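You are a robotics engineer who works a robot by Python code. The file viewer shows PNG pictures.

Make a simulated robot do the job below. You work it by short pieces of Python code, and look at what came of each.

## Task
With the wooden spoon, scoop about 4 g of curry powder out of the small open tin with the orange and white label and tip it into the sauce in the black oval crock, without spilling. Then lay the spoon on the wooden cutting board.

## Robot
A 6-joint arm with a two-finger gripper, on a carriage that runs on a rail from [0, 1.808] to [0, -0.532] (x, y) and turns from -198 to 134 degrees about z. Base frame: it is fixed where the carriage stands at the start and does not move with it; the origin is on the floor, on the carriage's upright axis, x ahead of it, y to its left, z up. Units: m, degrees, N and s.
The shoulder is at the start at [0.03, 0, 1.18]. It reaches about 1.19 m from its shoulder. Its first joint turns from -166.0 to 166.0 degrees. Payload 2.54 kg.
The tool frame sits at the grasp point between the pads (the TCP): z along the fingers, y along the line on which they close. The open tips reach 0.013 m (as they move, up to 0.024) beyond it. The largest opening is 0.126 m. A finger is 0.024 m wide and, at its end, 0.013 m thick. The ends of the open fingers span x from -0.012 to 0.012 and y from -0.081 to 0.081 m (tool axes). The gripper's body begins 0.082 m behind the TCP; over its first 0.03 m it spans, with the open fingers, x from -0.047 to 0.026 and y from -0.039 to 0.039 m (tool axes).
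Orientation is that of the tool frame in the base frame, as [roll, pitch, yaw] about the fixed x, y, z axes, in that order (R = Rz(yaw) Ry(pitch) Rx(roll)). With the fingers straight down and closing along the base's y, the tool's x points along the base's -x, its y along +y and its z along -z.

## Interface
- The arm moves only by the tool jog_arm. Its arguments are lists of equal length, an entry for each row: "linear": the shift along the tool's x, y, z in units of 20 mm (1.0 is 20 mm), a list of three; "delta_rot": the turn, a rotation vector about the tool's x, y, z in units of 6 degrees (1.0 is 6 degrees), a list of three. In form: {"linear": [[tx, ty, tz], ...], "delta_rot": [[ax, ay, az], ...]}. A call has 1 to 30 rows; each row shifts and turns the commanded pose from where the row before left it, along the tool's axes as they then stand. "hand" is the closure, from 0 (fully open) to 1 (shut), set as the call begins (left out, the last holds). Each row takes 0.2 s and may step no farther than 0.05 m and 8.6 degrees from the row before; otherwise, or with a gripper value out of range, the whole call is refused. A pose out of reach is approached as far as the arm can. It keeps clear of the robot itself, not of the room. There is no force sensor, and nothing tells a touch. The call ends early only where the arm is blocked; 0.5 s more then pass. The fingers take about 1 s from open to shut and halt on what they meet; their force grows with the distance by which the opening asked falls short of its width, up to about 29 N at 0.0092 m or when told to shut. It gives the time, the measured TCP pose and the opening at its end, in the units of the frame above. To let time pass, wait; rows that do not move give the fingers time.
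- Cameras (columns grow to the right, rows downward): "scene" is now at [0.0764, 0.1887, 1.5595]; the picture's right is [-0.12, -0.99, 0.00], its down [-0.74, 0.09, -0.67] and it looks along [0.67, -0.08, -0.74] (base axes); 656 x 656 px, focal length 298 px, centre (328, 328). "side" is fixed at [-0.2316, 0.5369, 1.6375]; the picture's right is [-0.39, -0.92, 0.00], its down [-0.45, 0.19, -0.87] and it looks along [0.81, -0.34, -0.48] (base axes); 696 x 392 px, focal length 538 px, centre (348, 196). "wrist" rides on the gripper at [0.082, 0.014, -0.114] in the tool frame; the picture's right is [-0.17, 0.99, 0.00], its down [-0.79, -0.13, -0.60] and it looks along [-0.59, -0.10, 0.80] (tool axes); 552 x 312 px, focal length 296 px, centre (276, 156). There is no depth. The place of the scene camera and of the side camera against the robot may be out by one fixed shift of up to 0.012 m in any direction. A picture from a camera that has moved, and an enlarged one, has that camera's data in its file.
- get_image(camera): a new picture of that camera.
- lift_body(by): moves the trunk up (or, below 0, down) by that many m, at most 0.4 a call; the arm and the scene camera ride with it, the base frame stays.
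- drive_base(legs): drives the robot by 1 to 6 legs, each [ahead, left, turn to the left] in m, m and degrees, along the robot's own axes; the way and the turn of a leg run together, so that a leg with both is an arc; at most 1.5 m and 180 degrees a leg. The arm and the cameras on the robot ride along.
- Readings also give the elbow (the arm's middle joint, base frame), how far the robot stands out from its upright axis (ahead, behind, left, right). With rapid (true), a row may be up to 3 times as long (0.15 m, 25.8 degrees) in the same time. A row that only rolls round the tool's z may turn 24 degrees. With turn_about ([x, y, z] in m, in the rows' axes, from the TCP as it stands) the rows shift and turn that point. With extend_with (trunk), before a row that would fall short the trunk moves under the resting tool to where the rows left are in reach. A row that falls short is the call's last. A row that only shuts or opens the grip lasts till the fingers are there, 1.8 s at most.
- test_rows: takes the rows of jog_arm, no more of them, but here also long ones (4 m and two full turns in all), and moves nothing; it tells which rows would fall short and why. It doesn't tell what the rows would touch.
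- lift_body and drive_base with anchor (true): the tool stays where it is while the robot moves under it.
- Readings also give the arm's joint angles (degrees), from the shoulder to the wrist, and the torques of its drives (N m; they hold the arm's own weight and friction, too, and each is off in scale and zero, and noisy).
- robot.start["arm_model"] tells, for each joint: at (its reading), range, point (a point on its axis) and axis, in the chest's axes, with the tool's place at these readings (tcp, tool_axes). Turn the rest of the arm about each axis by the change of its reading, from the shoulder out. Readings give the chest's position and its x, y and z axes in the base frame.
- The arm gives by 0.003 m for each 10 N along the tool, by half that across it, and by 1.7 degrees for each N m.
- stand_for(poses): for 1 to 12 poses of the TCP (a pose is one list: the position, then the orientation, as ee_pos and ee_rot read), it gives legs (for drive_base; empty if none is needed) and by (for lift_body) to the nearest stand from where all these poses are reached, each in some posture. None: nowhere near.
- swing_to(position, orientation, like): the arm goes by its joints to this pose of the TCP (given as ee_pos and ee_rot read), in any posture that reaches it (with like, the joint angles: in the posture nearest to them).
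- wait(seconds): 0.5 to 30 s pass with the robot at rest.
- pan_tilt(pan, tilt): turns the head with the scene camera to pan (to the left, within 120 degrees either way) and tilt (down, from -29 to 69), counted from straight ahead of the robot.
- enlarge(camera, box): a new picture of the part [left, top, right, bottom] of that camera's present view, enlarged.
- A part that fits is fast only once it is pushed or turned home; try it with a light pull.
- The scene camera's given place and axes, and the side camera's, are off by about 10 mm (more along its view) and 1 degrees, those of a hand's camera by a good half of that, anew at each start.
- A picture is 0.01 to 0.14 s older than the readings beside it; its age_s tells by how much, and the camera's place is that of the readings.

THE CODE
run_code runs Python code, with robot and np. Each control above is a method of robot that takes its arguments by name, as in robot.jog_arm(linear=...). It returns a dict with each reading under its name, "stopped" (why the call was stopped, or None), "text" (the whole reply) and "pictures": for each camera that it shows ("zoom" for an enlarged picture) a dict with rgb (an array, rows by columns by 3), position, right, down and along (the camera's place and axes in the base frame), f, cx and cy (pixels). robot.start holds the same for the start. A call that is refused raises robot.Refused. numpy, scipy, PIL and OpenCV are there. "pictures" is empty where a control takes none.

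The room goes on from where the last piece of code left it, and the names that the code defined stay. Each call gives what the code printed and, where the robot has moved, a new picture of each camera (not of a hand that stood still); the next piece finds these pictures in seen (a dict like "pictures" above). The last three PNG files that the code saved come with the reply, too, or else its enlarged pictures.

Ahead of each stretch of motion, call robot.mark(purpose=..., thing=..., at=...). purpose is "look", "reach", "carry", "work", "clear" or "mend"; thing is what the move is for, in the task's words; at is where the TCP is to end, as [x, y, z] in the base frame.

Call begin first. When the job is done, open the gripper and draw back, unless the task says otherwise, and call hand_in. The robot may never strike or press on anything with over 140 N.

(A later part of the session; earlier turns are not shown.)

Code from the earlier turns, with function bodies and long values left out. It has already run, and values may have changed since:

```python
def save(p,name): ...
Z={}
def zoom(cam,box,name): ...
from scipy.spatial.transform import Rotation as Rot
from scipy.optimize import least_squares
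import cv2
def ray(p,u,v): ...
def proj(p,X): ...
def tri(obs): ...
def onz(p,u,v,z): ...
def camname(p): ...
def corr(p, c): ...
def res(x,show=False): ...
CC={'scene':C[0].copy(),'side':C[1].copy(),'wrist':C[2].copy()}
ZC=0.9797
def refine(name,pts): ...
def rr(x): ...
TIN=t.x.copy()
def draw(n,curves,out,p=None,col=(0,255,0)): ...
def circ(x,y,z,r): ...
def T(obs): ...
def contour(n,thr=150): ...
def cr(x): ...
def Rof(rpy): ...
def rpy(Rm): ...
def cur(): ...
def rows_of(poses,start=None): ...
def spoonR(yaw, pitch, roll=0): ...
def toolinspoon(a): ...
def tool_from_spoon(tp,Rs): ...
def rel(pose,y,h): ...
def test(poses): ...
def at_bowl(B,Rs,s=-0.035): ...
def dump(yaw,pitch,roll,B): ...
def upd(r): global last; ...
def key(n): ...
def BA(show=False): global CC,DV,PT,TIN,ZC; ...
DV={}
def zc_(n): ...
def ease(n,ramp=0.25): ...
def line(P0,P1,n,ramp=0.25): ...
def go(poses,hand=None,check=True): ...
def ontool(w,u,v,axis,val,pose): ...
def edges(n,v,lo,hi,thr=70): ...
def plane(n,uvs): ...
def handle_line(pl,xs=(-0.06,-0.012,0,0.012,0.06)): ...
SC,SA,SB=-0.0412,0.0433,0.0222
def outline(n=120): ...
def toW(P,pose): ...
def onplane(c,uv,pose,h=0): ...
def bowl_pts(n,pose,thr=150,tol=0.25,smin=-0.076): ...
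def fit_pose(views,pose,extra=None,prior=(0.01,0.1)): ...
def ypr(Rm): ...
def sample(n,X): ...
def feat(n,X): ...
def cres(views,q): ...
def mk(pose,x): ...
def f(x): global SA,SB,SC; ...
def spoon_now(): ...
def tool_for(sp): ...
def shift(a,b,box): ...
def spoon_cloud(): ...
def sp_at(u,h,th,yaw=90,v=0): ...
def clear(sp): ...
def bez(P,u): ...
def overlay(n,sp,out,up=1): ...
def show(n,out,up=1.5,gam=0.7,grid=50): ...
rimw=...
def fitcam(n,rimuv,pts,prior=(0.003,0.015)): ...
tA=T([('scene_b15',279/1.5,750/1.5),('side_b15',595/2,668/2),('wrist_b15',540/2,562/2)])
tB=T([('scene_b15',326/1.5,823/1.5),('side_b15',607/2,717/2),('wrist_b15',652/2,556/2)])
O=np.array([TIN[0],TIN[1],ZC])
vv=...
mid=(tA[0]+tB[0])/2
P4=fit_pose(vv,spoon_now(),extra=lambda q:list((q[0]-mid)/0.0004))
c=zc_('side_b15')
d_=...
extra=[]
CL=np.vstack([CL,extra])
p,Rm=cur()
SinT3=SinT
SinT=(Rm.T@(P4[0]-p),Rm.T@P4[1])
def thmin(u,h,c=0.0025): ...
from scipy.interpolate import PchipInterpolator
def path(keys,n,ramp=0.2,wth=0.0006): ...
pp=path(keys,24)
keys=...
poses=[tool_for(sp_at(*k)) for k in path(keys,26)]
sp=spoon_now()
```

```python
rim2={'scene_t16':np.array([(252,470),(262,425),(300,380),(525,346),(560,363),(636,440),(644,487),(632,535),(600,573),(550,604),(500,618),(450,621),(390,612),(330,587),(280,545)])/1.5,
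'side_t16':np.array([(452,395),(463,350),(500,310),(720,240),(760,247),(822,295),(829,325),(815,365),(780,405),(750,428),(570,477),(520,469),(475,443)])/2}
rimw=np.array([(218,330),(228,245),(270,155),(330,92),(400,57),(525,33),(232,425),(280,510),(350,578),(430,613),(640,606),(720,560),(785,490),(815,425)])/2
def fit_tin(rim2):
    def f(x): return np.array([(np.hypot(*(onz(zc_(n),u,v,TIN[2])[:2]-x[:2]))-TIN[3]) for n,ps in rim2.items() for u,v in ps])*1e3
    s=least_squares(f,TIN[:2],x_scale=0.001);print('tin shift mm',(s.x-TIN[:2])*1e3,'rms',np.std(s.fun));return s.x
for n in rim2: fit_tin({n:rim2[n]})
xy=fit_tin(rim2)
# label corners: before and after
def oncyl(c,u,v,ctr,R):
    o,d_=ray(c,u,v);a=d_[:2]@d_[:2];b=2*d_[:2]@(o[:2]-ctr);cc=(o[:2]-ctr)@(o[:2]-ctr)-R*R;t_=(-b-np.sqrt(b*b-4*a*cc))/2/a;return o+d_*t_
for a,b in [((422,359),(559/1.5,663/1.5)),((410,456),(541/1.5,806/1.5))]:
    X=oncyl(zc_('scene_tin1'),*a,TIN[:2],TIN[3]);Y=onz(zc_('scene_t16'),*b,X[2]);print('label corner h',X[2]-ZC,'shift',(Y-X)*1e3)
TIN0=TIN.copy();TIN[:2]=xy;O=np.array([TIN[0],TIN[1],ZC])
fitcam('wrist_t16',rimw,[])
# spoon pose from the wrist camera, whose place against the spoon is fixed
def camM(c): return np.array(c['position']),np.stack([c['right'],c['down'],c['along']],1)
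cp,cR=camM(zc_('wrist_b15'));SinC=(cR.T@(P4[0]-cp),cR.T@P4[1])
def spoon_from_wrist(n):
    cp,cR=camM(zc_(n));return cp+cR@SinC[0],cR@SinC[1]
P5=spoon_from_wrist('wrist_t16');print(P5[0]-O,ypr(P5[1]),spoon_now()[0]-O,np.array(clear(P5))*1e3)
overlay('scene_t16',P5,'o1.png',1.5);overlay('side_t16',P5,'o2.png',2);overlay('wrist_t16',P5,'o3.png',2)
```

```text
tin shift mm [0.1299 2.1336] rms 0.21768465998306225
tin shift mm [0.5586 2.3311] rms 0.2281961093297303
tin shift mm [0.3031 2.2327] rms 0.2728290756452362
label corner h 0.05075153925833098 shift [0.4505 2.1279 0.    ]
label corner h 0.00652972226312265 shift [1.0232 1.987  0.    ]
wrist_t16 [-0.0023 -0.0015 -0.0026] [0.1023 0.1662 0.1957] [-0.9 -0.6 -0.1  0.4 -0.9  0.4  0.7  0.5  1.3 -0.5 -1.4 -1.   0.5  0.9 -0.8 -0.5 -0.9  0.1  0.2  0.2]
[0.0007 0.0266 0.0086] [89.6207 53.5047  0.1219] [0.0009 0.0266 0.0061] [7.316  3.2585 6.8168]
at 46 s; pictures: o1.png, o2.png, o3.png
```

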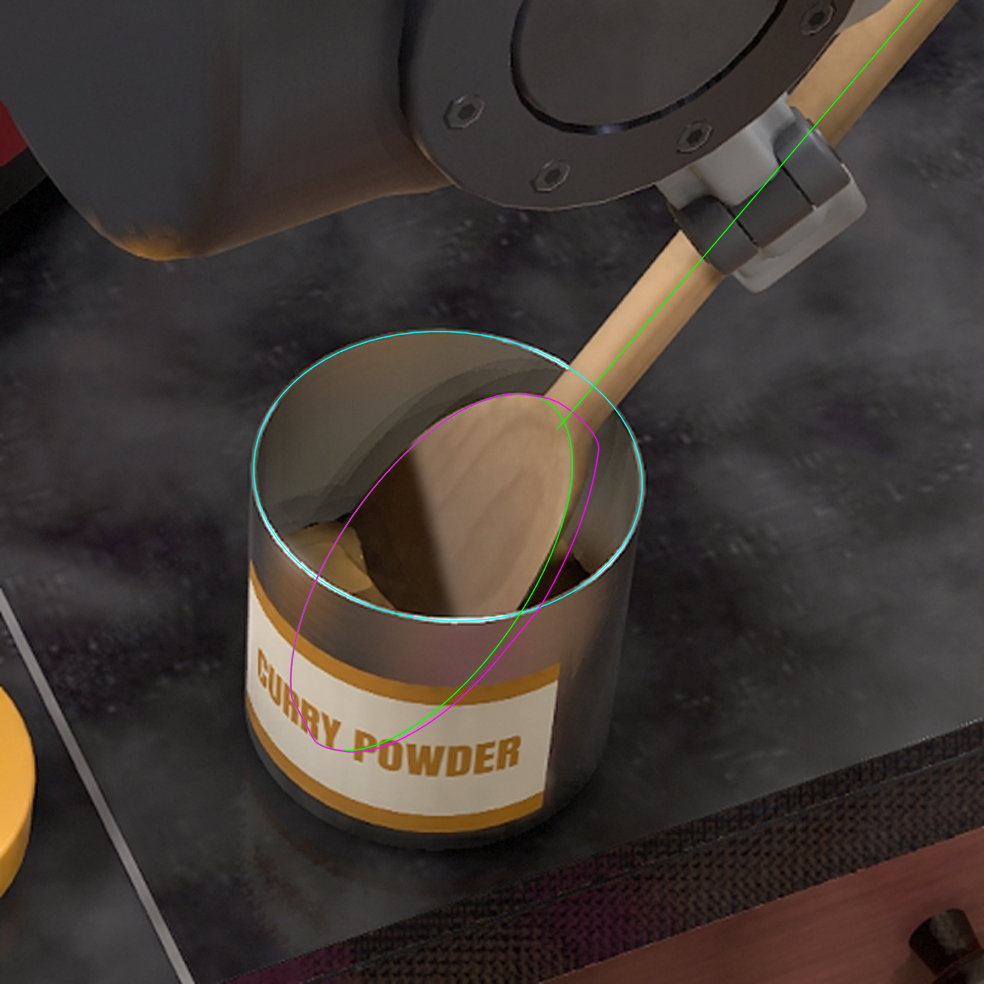

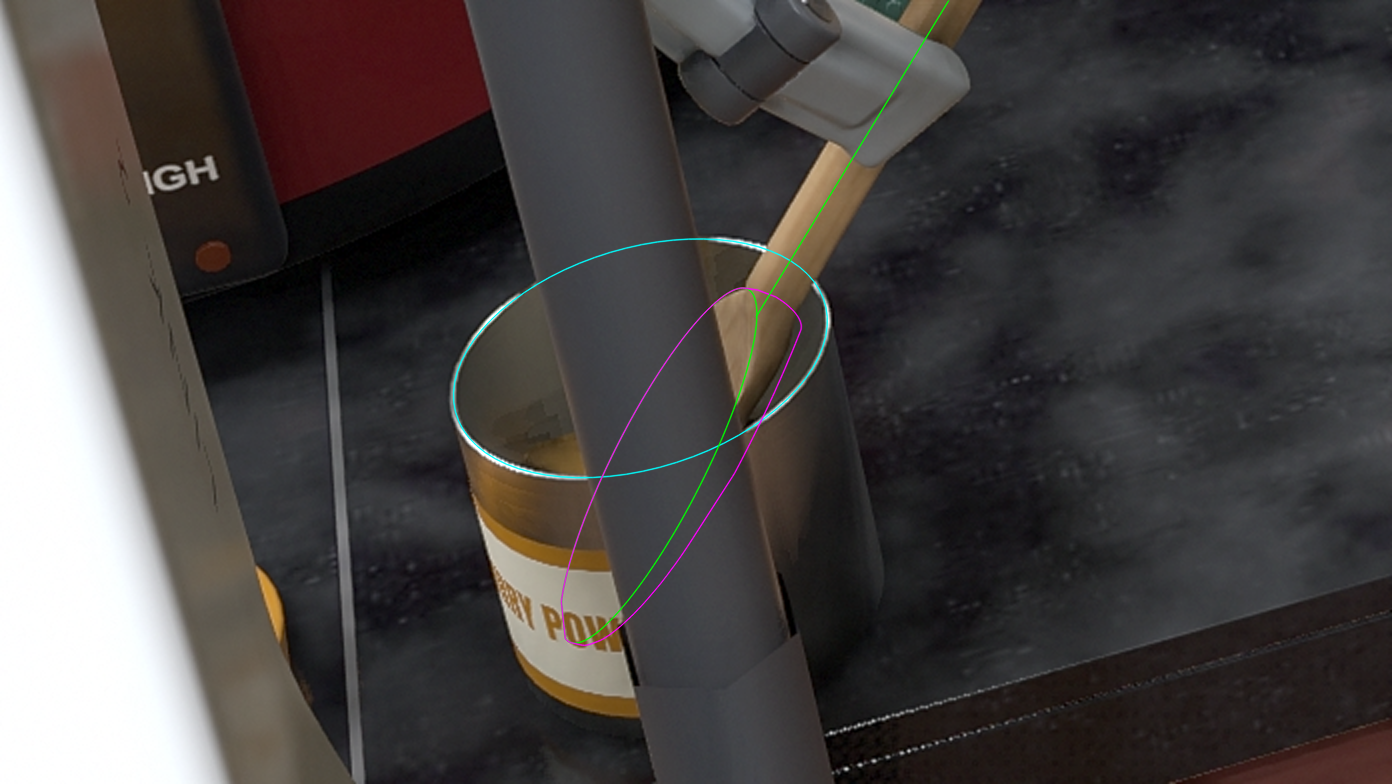

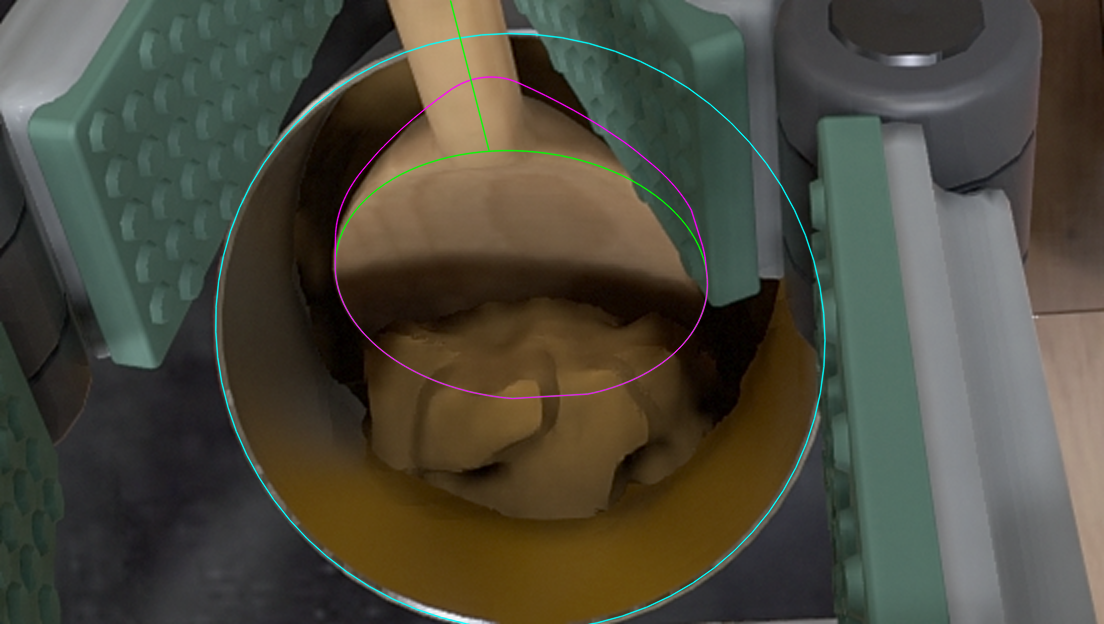

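```python
def rebase(P):
    global SinT
    p,Rm=cur();SinT=(Rm.T@(P[0]-p),Rm.T@P[1])
rebase(P5)
keys=[(0.0266,0.0086,53.5)]+[(u,h,thmin(u,h,0.0027)) for u,h in [(0.0285,0.015),(0.0302,0.025),(0.031,0.036),(0.031,0.046),(0.031,0.054)]]
print(np.array(keys))
pp=path(keys,20,0.25)
print([tuple((np.array(clear(sp_at(*k))[:2])*1e3).round(1).tolist()) for k in pp])
poses=[tool_for(sp_at(*k)) for k in pp]
robot.mark(purpose='work',thing='scoop curry powder with the wooden spoon',at=poses[-1][0].tolist())
r=go(poses)
zoom('scene',[315,295,385,365],'scene_t17')
zoom('side',[105,260,215,355],'side_t17')
zoom('wrist',[245,160,365,260],'wrist_t17')
sp=spoon_now();print(sp[0]-O,ypr(sp[1]))
overlay('scene_t17',sp,'o1.png',1.5);overlay('side_t17',sp,'o2.png',2);show('wrist_t17','o3.png',2)
```

```text
[[ 0.0266  0.0086 53.5   ]
 [ 0.0285  0.015  50.4065]
 [ 0.0302  0.025  44.6997]
 [ 0.031   0.036  38.0383]
 [ 0.031   0.046  31.4185]
 [ 0.031   0.054  25.4419]]
[(7.3, 3.3), (6.9, 3.1), (6.3, 2.8), (5.6, 2.7), (5.0, 2.8), (4.5, 2.8), (4.1, 2.8), (3.8, 2.7), (3.5, 2.7), (3.3, 2.7), (3.1, 2.7), (3.1, 2.7), (3.1, 2.7), (3.1, 2.7), (3.1, 2.7), (3.1, 2.7), (3.1, 2.8), (3.1, 2.7), (3.1, 2.7), (3.1, 2.7)]
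rows 20 max step mm 3.2 deg 1.9260000000000002
{'t': 50.3, 'ee_pos': [0.5234, 0.4871, 1.114], 'ee_rot': [-176.8, -4.7, -89.3], 'finger_gap': 0.01, 'joint angles': [-1.5, 10.9, 0.0, 131.0, -3.7, 85.8, -104.5], 'robot x, y, heading': [0.002, 0.6315, -15.3], 'chest position': [-0.0004, 0.633, 1.1798], 'stopped': None}
err mm [0.7 0.2 1.6] deg [ 0.14  0.13 -0.09]
scene_t17 (656, 656, 3) {'position': array([0.1233, 0.7946, 1.5596]), 'right': array([-0.3745, -0.9272, -0.0001]), 'down': array([-0.688 ,  0.2779, -0.6704]), 'along': array([ 0.6216, -0.251 , -0.742 ]), 'f': 2794.9, 'cx': 121.8, 'cy': 309.3, 'age_s': 0.096}
side_t17 (392, 696, 3) {'position': array([-0.2316,  0.5369,  1.6375]), 'right': array([-0.3878, -0.9217,  0.    ]), 'down': array([-0.4466,  0.1879, -0.8748]), 'along': array([ 0.8064, -0.3392, -0.4845]), 'f': 2222.0, 'cx': 1123.7, 'cy': -264.1, 'age_s': 0.081}
wrist_t17 (312, 552, 3) {'position': array([0.5045, 0.4136, 1.2325]), 'right': array([-0.9863,  0.1508, -0.0665]), 'down': array([0.0915, 0.8368, 0.5398]), 'along': array([ 0.1371,  0.5263, -0.8392]), 'f': 922.8, 'cx': 185.5, 'cy': -12.5, 'age_s': 0.084}
[0.0007 0.0314 0.0559] [89.9658 25.3022  0.1406]
at 51 s; pictures: scene, wrist, side, o1.png, o2.png, o3.png
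```

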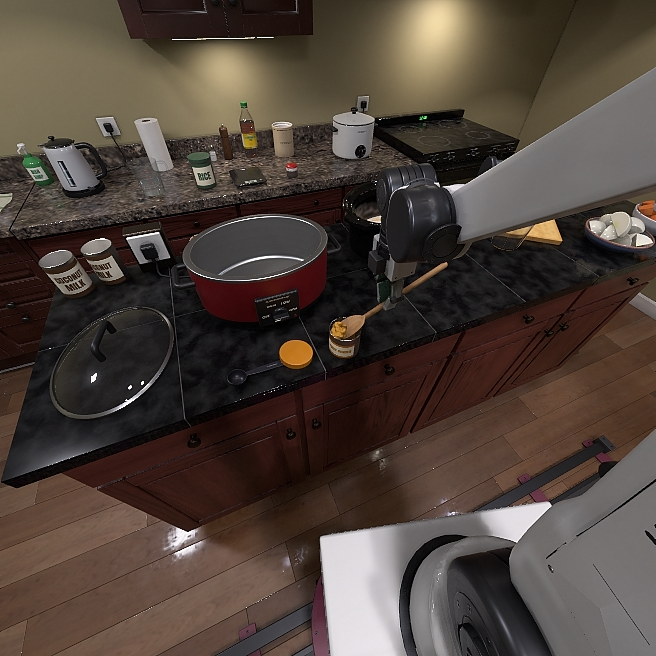

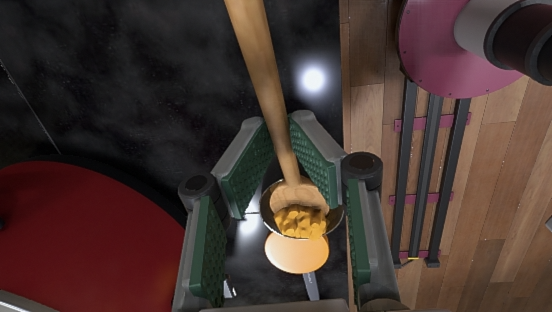

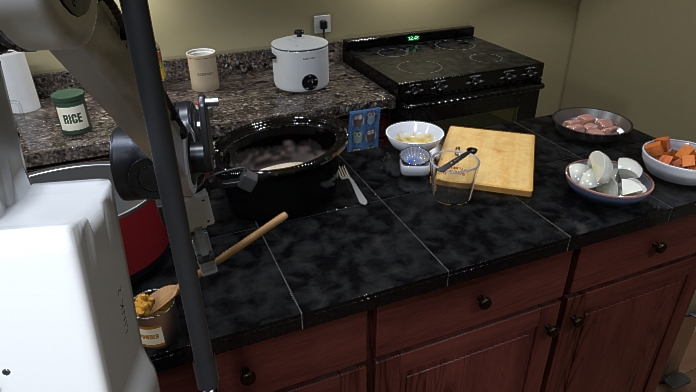

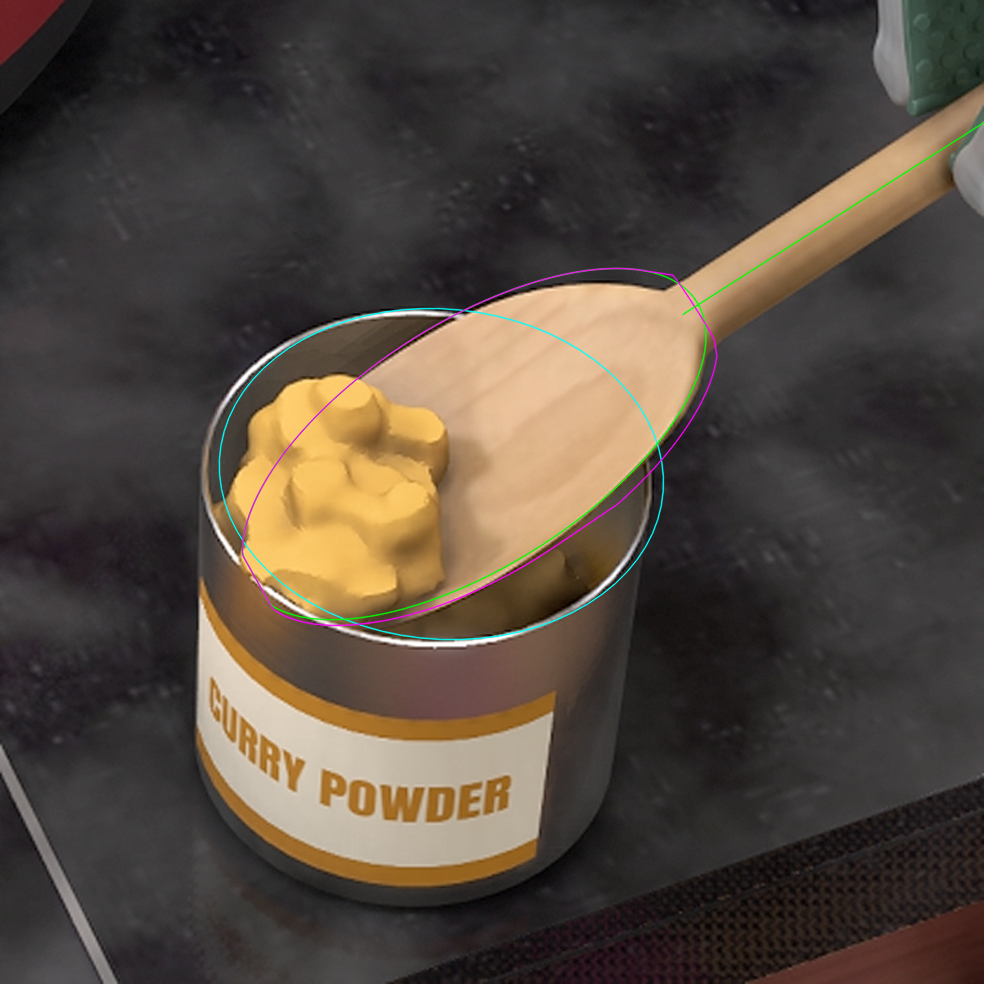

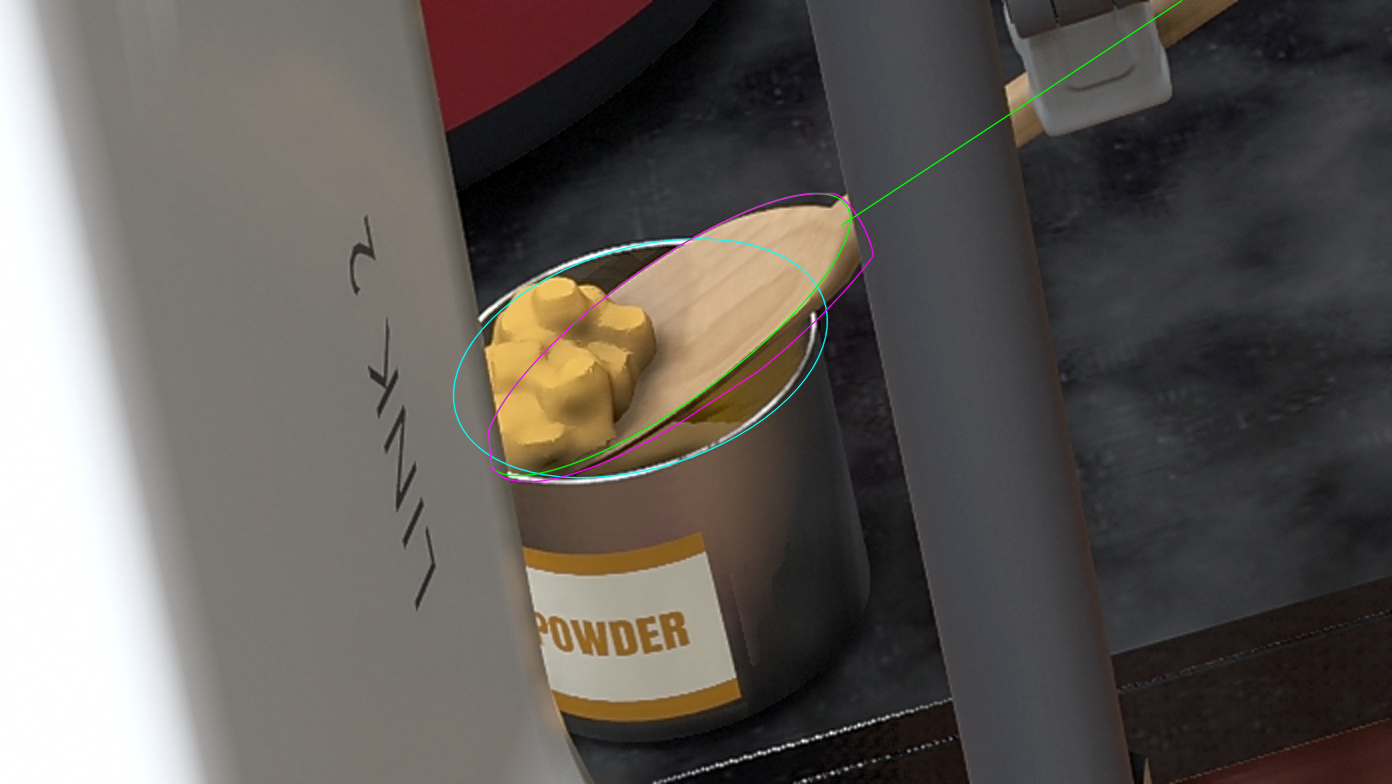

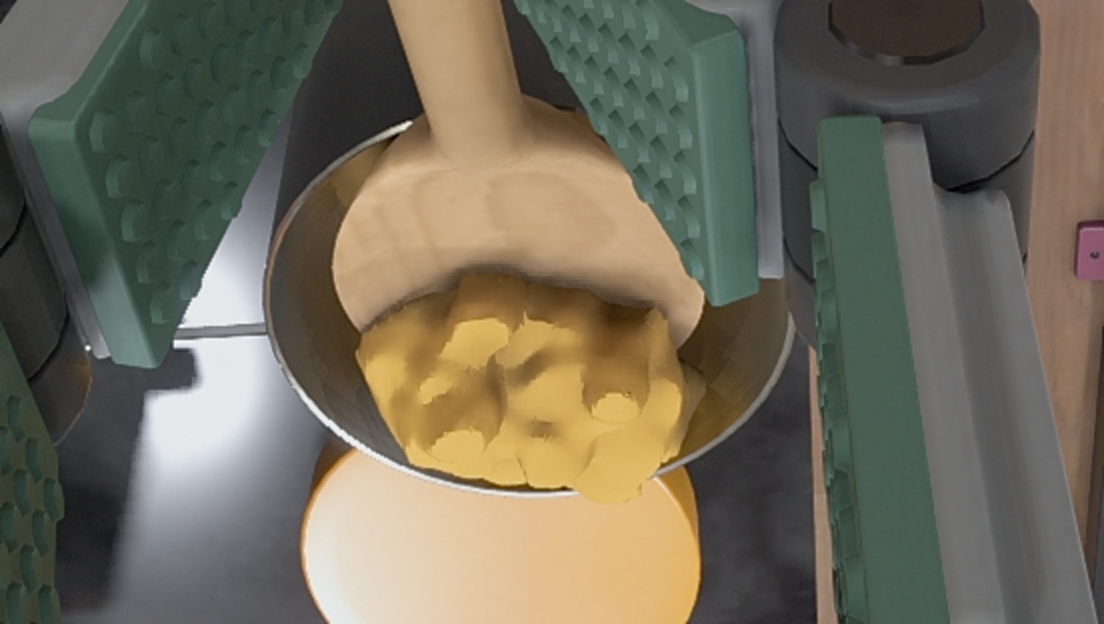

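```python
rim2={'scene_t17':np.array([(204,470),(213,420),(250,370),(310,332),(380,314),(440,312),(652,480),(645,525),(620,568),(575,606),(510,635),(440,646),(370,637),(290,605),(235,555)])/1.5,
'side_t17':np.array([(482,320),(530,281),(600,252),(680,241),(814,320),(806,360),(770,407),(715,446),(640,473),(570,482),(520,479)])/2}
rimw=np.array([(408,125),(340,160),(290,217),(267,290),(283,363),(330,424),(410,470),(500,493),(560,493),(690,459),(750,410),(785,350)])/2
xy=fit_tin(rim2);TIN[:2]=xy;O=np.array([TIN[0],TIN[1],ZC]);print(TIN)
fitcam('wrist_t17',rimw,[])
P6=spoon_from_wrist('wrist_t17');print(P6[0]-O,ypr(P6[1]),spoon_now()[0]-O,np.array(clear(P6))*1e3)
vv={'scene_t17':np.array([(400,355),(450,322),(520,293),(590,283),(697,390),(665,440),(620,490),(560,538),(490,580),(440,603)])/1.5,
'side_t17':np.array([(630,280),(690,245),(760,213),(810,285),(770,330),(720,377),(660,420),(600,452)])/2,
'wrist_t17':np.array([(334,255),(340,295),(358,330),(704,300),(695,330)])/2}
P6b=fit_pose(vv,P6,prior=(0.0015,0.01));print(P6b[0]-O,ypr(P6b[1]),np.array(clear(P6b))*1e3)
B=[((352,397),(558,290),(458,443)),((420,425),(625,317),(480,335)),((410,497),(580,372),(615,405)),((370,580),(540,441),(610,480)),((320,475),(520,355),(510,470))]
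for a,b,c_ in B:
    X,e=T([('scene_t17',a[0]/1.5,a[1]/1.5),('side_t17',b[0]/2,b[1]/2),('wrist_t17',c_[0]/2,c_[1]/2)]);print((P6b[1].T@(X-P6b[0])*1e3).round(1),((X-O)*1e3).round(1),(np.array(e)*1e3).round(1))
overlay('scene_t17',P6b,'o1.png',1.5);overlay('side_t17',P6b,'o2.png',2);overlay('wrist_t17',P6b,'o3.png',2)
```

```text
tin shift mm [0.1012 2.5582] rms 0.2627478383462486
[0.5247 0.5825 1.0522 0.0354]
wrist_t17 [-0.0001 -0.0004 -0.0022] [ 0.0727 -0.1747 -0.1367] [-0.1  0.5 -0.5 -0.2 -0.   0.5 -0.6  0.3 -0.5  0.9 -0.3 -0.5 -0.  -0.1 -0.7  0.1 -0.2 -0.2]
[-0.0002  0.0304  0.0558] [89.9094 25.1861 -0.3373] [0.0006 0.0289 0.0559] [ 3.6647  3.7584 52.7609]
rms mm 0.48450245494847066
[0.     0.0305 0.0558] [89.5459 24.9827  0.3382] [ 3.5482  3.587  52.7525]
[-30.1  -9.7  16.1] [ 9.7  9.9 83.1] [0.8 0.4 0.6]
[-36.8  -6.2   4.3] [ 6.  -1.1 75.1] [0.3 0.5 0.2]
[-29.7  10.9  11.7] [-11.    8.6  79. ] [0.4 0.5 0.3]
[-16.6  14.8  11. ] [-14.8  20.2  72.9] [4.2 4.8 8.8]
[-19.   -2.4  14.6] [ 2.4 19.4 77.1] [1.9 1.2 3. ]
at 51 s; pictures: o1.png, o2.png, o3.png
```

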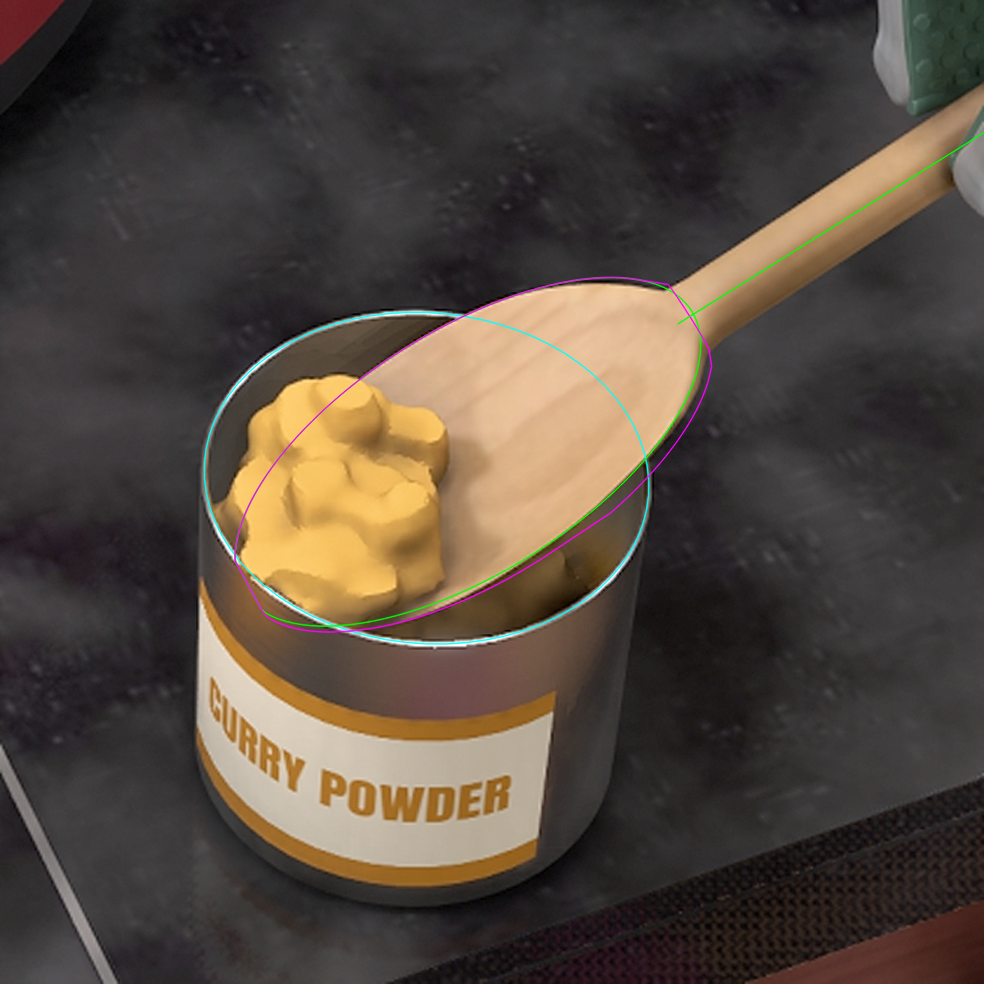

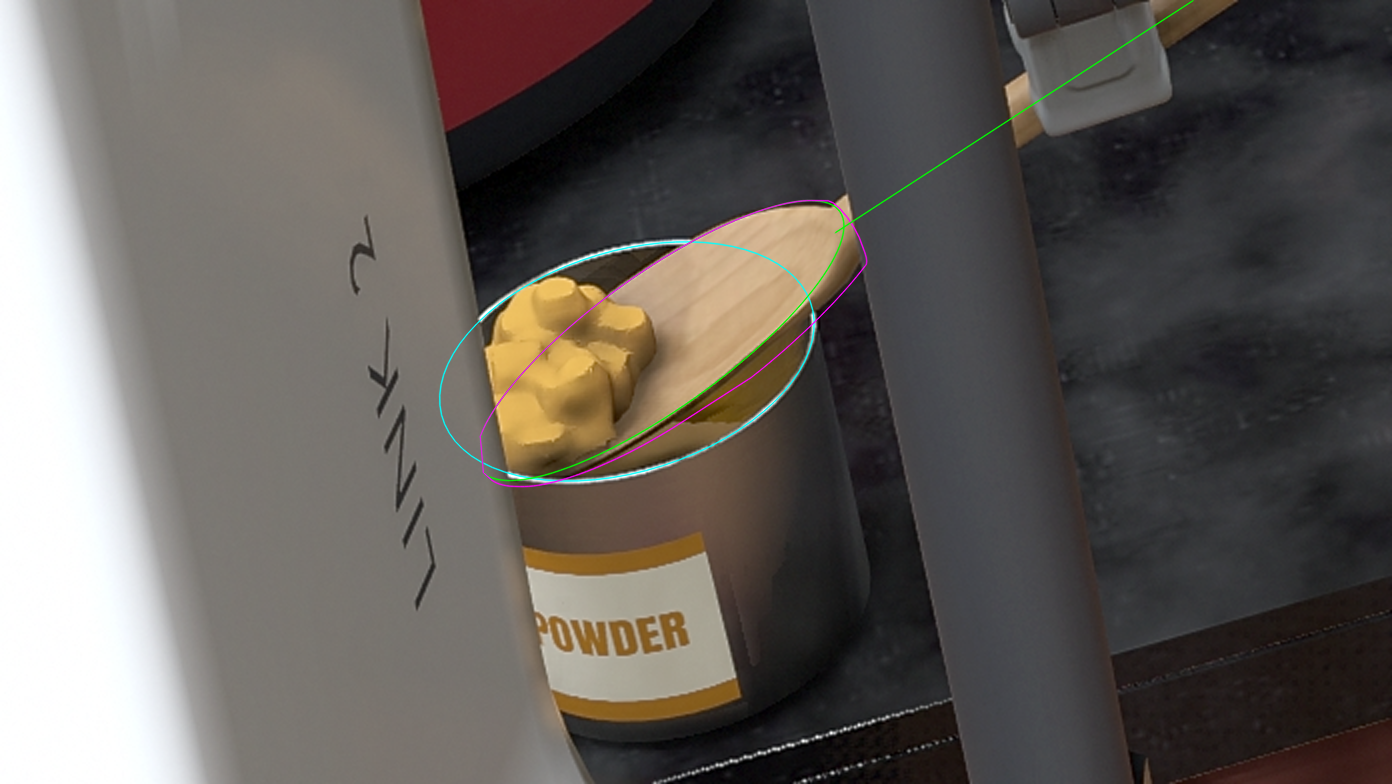

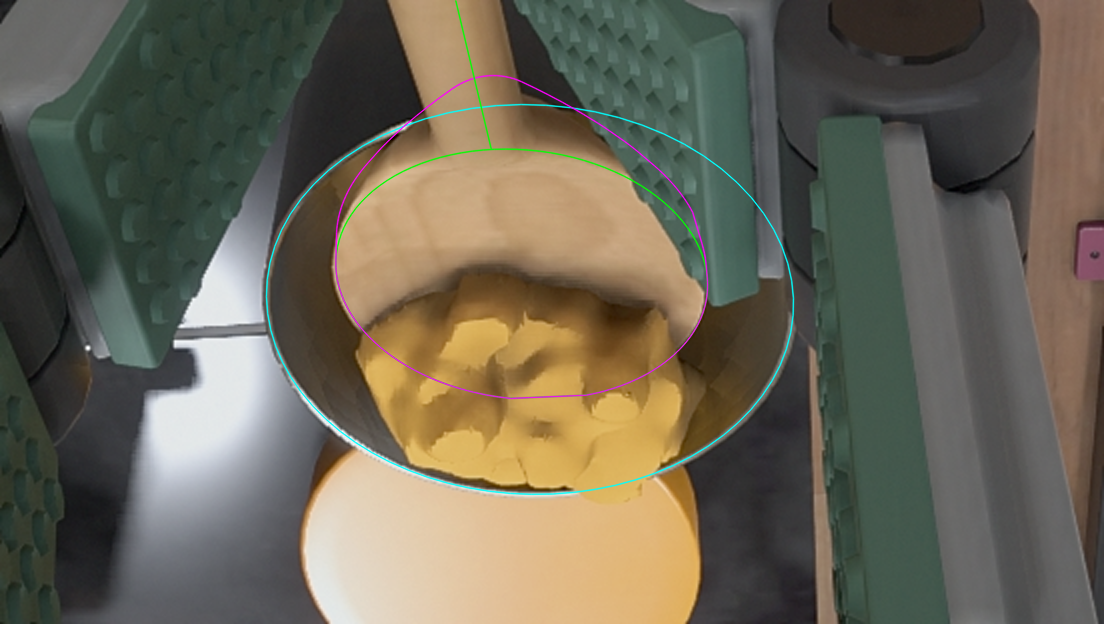

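```python
zoom('scene',[325,314,355,344],'scene_h17')
zoom('side',[125,285,170,322],'side_h17')
zoom('wrist',[268,195,338,245],'wrist_h17')
def pmask(n):
    im=cv2.GaussianBlur(Z[n]['rgb'].astype(np.float32),(0,0),1.0);R,G,Bl=im[...,0],im[...,1],im[...,2]
    return R,G,Bl
for n,uvs in {'scene_t17':[(230,350),(330,280),(265,370),(160,345),(360,380),(310,330)],'side_t17':[(270,190),(350,150),(285,210),(350,215)],'wrist_t17':[(260,200),(250,110),(235,200),(300,160),(250,270)]}.items():
    print(n,[Z[n]['rgb'][v,u].tolist() for u,v in uvs])
show('scene_h17','o1.png',1.5,1);show('side_h17','o2.png',2,1);show('wrist_h17','o3.png',2,1)
```

```text
scene_h17 (656, 656, 3) {'position': array([0.1233, 0.7947, 1.5595]), 'right': array([-0.3745, -0.9272,  0.    ]), 'down': array([-0.688 ,  0.2779, -0.6704]), 'along': array([ 0.6216, -0.2511, -0.742 ]), 'f': 4771.8, 'cx': 136.0, 'cy': 312.0, 'age_s': 0.096}
side_h17 (392, 696, 3) {'position': array([-0.2316,  0.5369,  1.6375]), 'right': array([-0.3878, -0.9217,  0.    ]), 'down': array([-0.4466,  0.1879, -0.8748]), 'along': array([ 0.8064, -0.3392, -0.4845]), 'f': 5705.2, 'cx': 2472.2, 'cy': -942.9, 'age_s': 0.081}
wrist_h17 (312, 552, 3) {'position': array([0.5045, 0.4136, 1.2325]), 'right': array([-0.9863,  0.1508, -0.0665]), 'down': array([0.0915, 0.8368, 0.5398]), 'along': array([ 0.1371,  0.5263, -0.8392]), 'f': 1845.6, 'cx': 107.5, 'cy': -243.4, 'age_s': 0.084}
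scene_t17 [[222, 157, 62], [224, 174, 126], [118, 78, 31], [158, 111, 53], [84, 59, 29], [161, 119, 82]]
side_t17 [[225, 168, 69], [194, 155, 113], [117, 83, 36], [100, 73, 39]]
wrist_t17 [[195, 143, 60], [174, 132, 88], [128, 84, 32], [57, 34, 10], [218, 175, 127]]
at 51 s; pictures: o1.png, o2.png, o3.png
```

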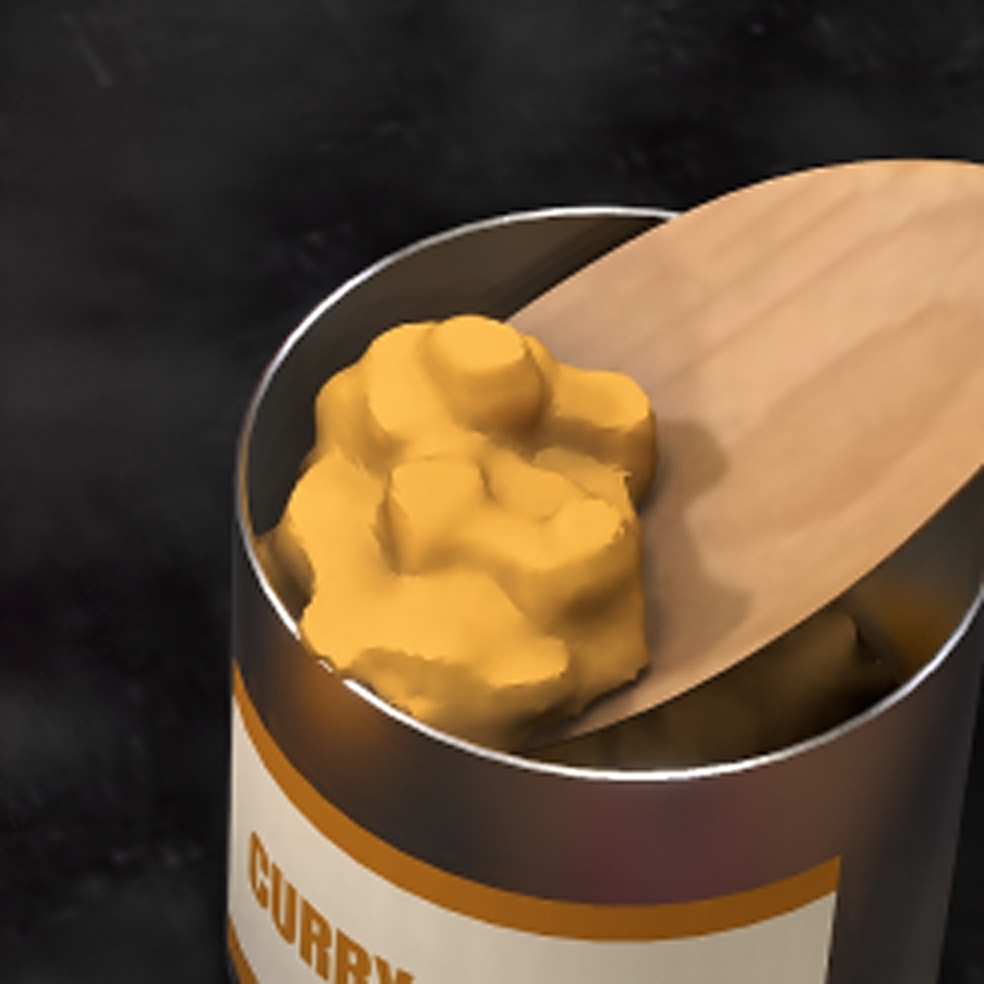

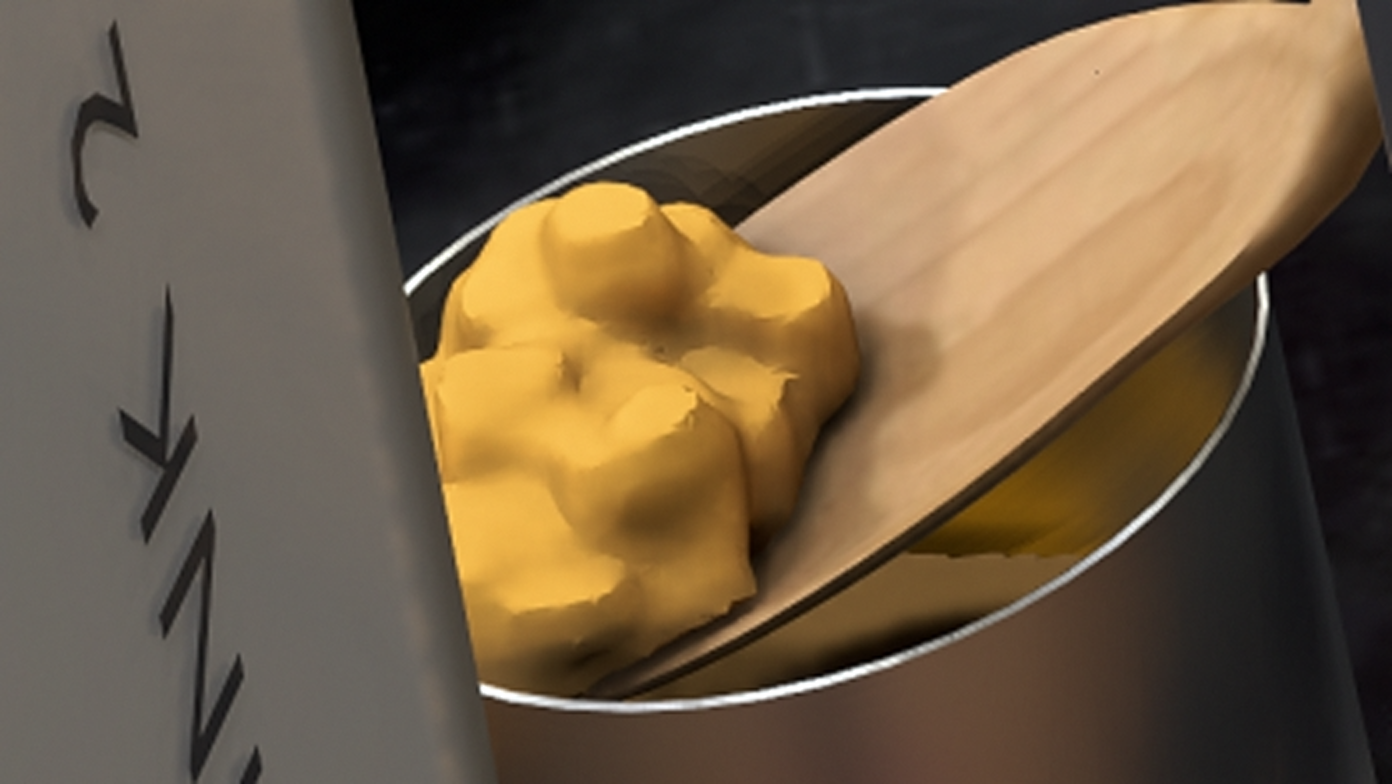

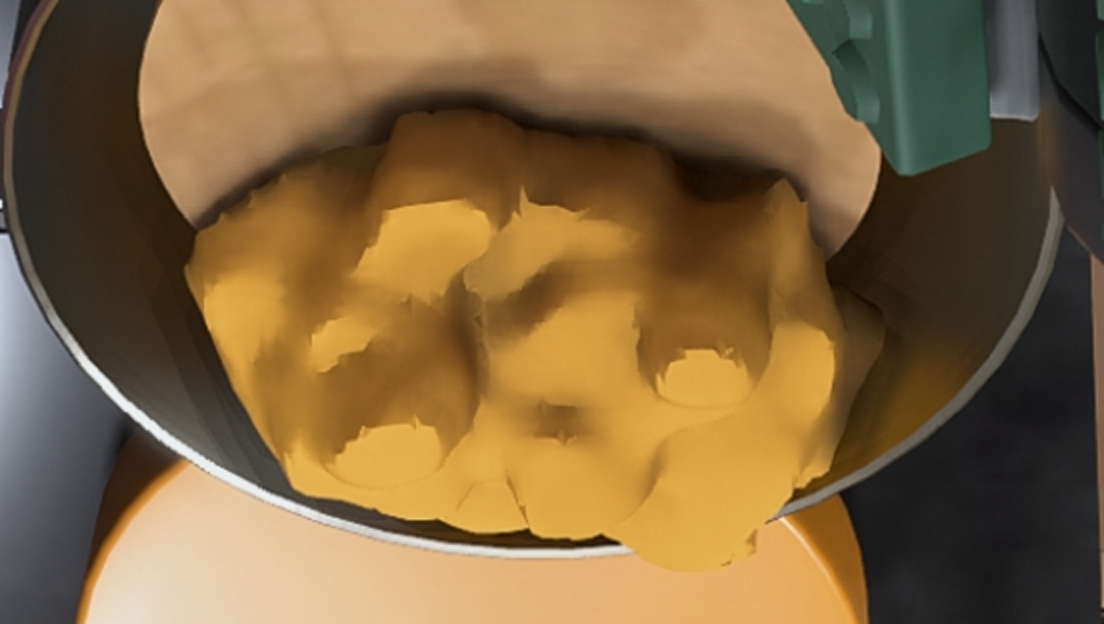

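```python
def hull(polys,sp,wall=True,step=0.0007,show=True):
    s_,l_,n_=np.meshgrid(np.arange(-0.085,0.008,step),np.arange(-0.03,0.03,step),np.arange(-0.007,0.028,step),indexing='ij')
    r2=((s_-SC)/SA)**2+(l_/SB)**2
    ok=(n_>-0.0055*np.clip(1-r2,0,1))&(r2<1.3)
    X=toW(np.stack([s_,l_,n_],-1)[ok],sp);keep=np.ones(len(X),bool)
    if wall: keep&=np.hypot(X[:,0]-TIN[0],X[:,1]-TIN[1])<0.0345
    for n,(poly,up) in polys.items():
        m=np.zeros((2000,2000),np.uint8);cv2.fillPoly(m,[np.array(poly,np.int32)],1)
        q=np.clip((proj(zc_(n),X)*up).astype(int),0,1999);keep&=m[q[:,1],q[:,0]]>0
    V=np.zeros(ok.shape,bool);V[ok]=keep
    th=V.sum(2)*step*1e3
    if show:
        k=int(round(0.0035/step));print(np.round(th[::k,::k]).astype(int)[(th[::k,::k]>0).any(1)])
    print('hull ml',V.sum()*step**3*1e6,'footprint mm2',(th>1).sum()*step**2*1e6)
    return V
polys={'scene_h17':([(437,322),(470,315),(505,322),(535,335),(555,362),(620,372),(650,400),(657,470),(641,510),(648,665),(600,700),(540,735),(500,748),(420,770),(330,740),(303,630),(315,590),(283,530),(292,490),(318,450),(316,400),(350,368),(385,332)],1.5),
'side_h17':([(600,182),(640,187),(660,205),(700,207),(745,243),(820,260),(850,300),(860,370),(820,425),(795,520),(750,555),(755,595),(680,640),(600,685),(480,700),(380,600),(380,400),(437,358),(450,290),(500,220),(555,198)],2),
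'wrist_h17':([(187,268),(200,232),(285,175),(385,143),(405,115),(470,110),(525,128),(650,142),(690,195),(785,180),(805,205),(835,310),(835,440),(825,475),(765,525),(750,560),(690,572),(640,555),(610,535),(560,538),(480,532),(380,515),(300,490),(285,455),(235,385)],2)}
V=hull(polys,P6b)
```

```text
[[ 0  0  0  0  0  0  0  6  7  8  9 10  7  0  0  0  0  0]
 [ 0  0  0  0  0  4 11 17 21 22 21 18 13  6  0  0  0  0]
 [ 0  0  0  1 11 16 23 27 29 28 27 24 20 12  4  0  0  0]
 [ 0  0  6 11 17 22 25 26 27 28 27 29 25 21 13  0  0  0]
 [ 0  0  6 13 19 22 24 25 26 26 27 27 26 22 14  0  0  0]
 [ 0  0  6 13 19 21 23 24 24 25 25 27 26 21 14  0  0  0]
 [ 0  0  7 13 17 20 21 22 23 23 24 25 24 20 14  0  0  0]
 [ 0  0  7 11 15 17 18 20 21 22 22 23 22 17 13  0  0  0]
 [ 0  0  0  6 10 13 16 19 20 20 21 22 21 16 10  0  0  0]
 [ 0  0  0  2  6 10 15 16 17 17 17 17 17 13  0  0  0  0]
 [ 0  0  0  0  2  6  8  9 10 11 11 12  0  0  0  0  0  0]
 [ 0  0  0  0  0  0  0  0  4  3  0  0  0  0  0  0  0  0]]
hull ml 25.702705 footprint mm2 1472.4499999999998
at 51 s; pictures: none, as the robot has not moved
```

```python
rebase(P6b)
keys=[(0.0305,0.0558,25.0),(0.025,0.0585,25.0),(0.0185,0.062,24.5)]
pp=path(keys,8,0.3)
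print([tuple((np.array(clear(sp_at(*k))[:2])*1e3).round(1).tolist()) for k in pp])
assert min(clear(sp_at(*k))[1] for k in pp)>0.002
poses=[tool_for(sp_at(*k)) for k in pp]
robot.mark(purpose='work',thing='shed surplus curry powder back into the tin',at=poses[-1][0].tolist())
r=go(poses)
zoom('scene',[322,303,374,355],'scene_h18')
zoom('side',[125,272,190,330],'side_h18')
zoom('wrist',[258,180,348,245],'wrist_h18')
show('scene_h18','o1.png',1.5,1);show('side_h18','o2.png',2,1);show('wrist_h18','o3.png',2,1)
```

```text
[(4.2, 3.6), (5.8, 3.6), (7.7, 3.7), (9.5, 3.8), (11.4, 3.8), (13.1, 3.8), (13.6, 4.2), (14.0, 4.2)]
rows 8 max step mm 2.2 deg 0.672
{'t': 52.3, 'ee_pos': [0.5244, 0.4741, 1.1178], 'ee_rot': [-176.5, -4.0, -88.8], 'finger_gap': 0.01, 'joint angles': [0.2, 10.9, 0.0, 130.1, -2.9, 85.5, -106.8], 'robot x, y, heading': [0.002, 0.6315, -15.3], 'chest position': [-0.0003, 0.6329, 1.1798], 'stopped': None}
err mm [ 0.1 -0.4 -1.3] deg [ 0.22  0.02 -0.07]
scene_h18 (656, 656, 3) {'position': array([0.1234, 0.7946, 1.5595]), 'right': array([-0.3745, -0.9272, -0.0001]), 'down': array([-0.688 ,  0.278 , -0.6703]), 'along': array([ 0.6215, -0.251 , -0.7421]), 'f': 3762.4, 'cx': 75.7, 'cy': 315.4, 'age_s': 0.081}
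side_h18 (392, 696, 3) {'position': array([-0.2316,  0.5369,  1.6375]), 'right': array([-0.3878, -0.9217,  0.    ]), 'down': array([-0.4466,  0.1879, -0.8748]), 'along': array([ 0.8064, -0.3392, -0.4845]), 'f': 3639.6, 'cx': 1635.5, 'cy': -513.7, 'age_s': 0.066}
wrist_h18 (312, 552, 3) {'position': array([0.5063, 0.3998, 1.2372]), 'right': array([-0.9876,  0.1409, -0.0693]), 'down': array([0.0806, 0.8337, 0.5464]), 'along': array([ 0.1348,  0.534 , -0.8346]), 'f': 1419.7, 'cx': 146.4, 'cy': -115.2, 'age_s': 0.069}
at 52 s; pictures: scene, wrist, side, o1.png, o2.png, o3.png
```

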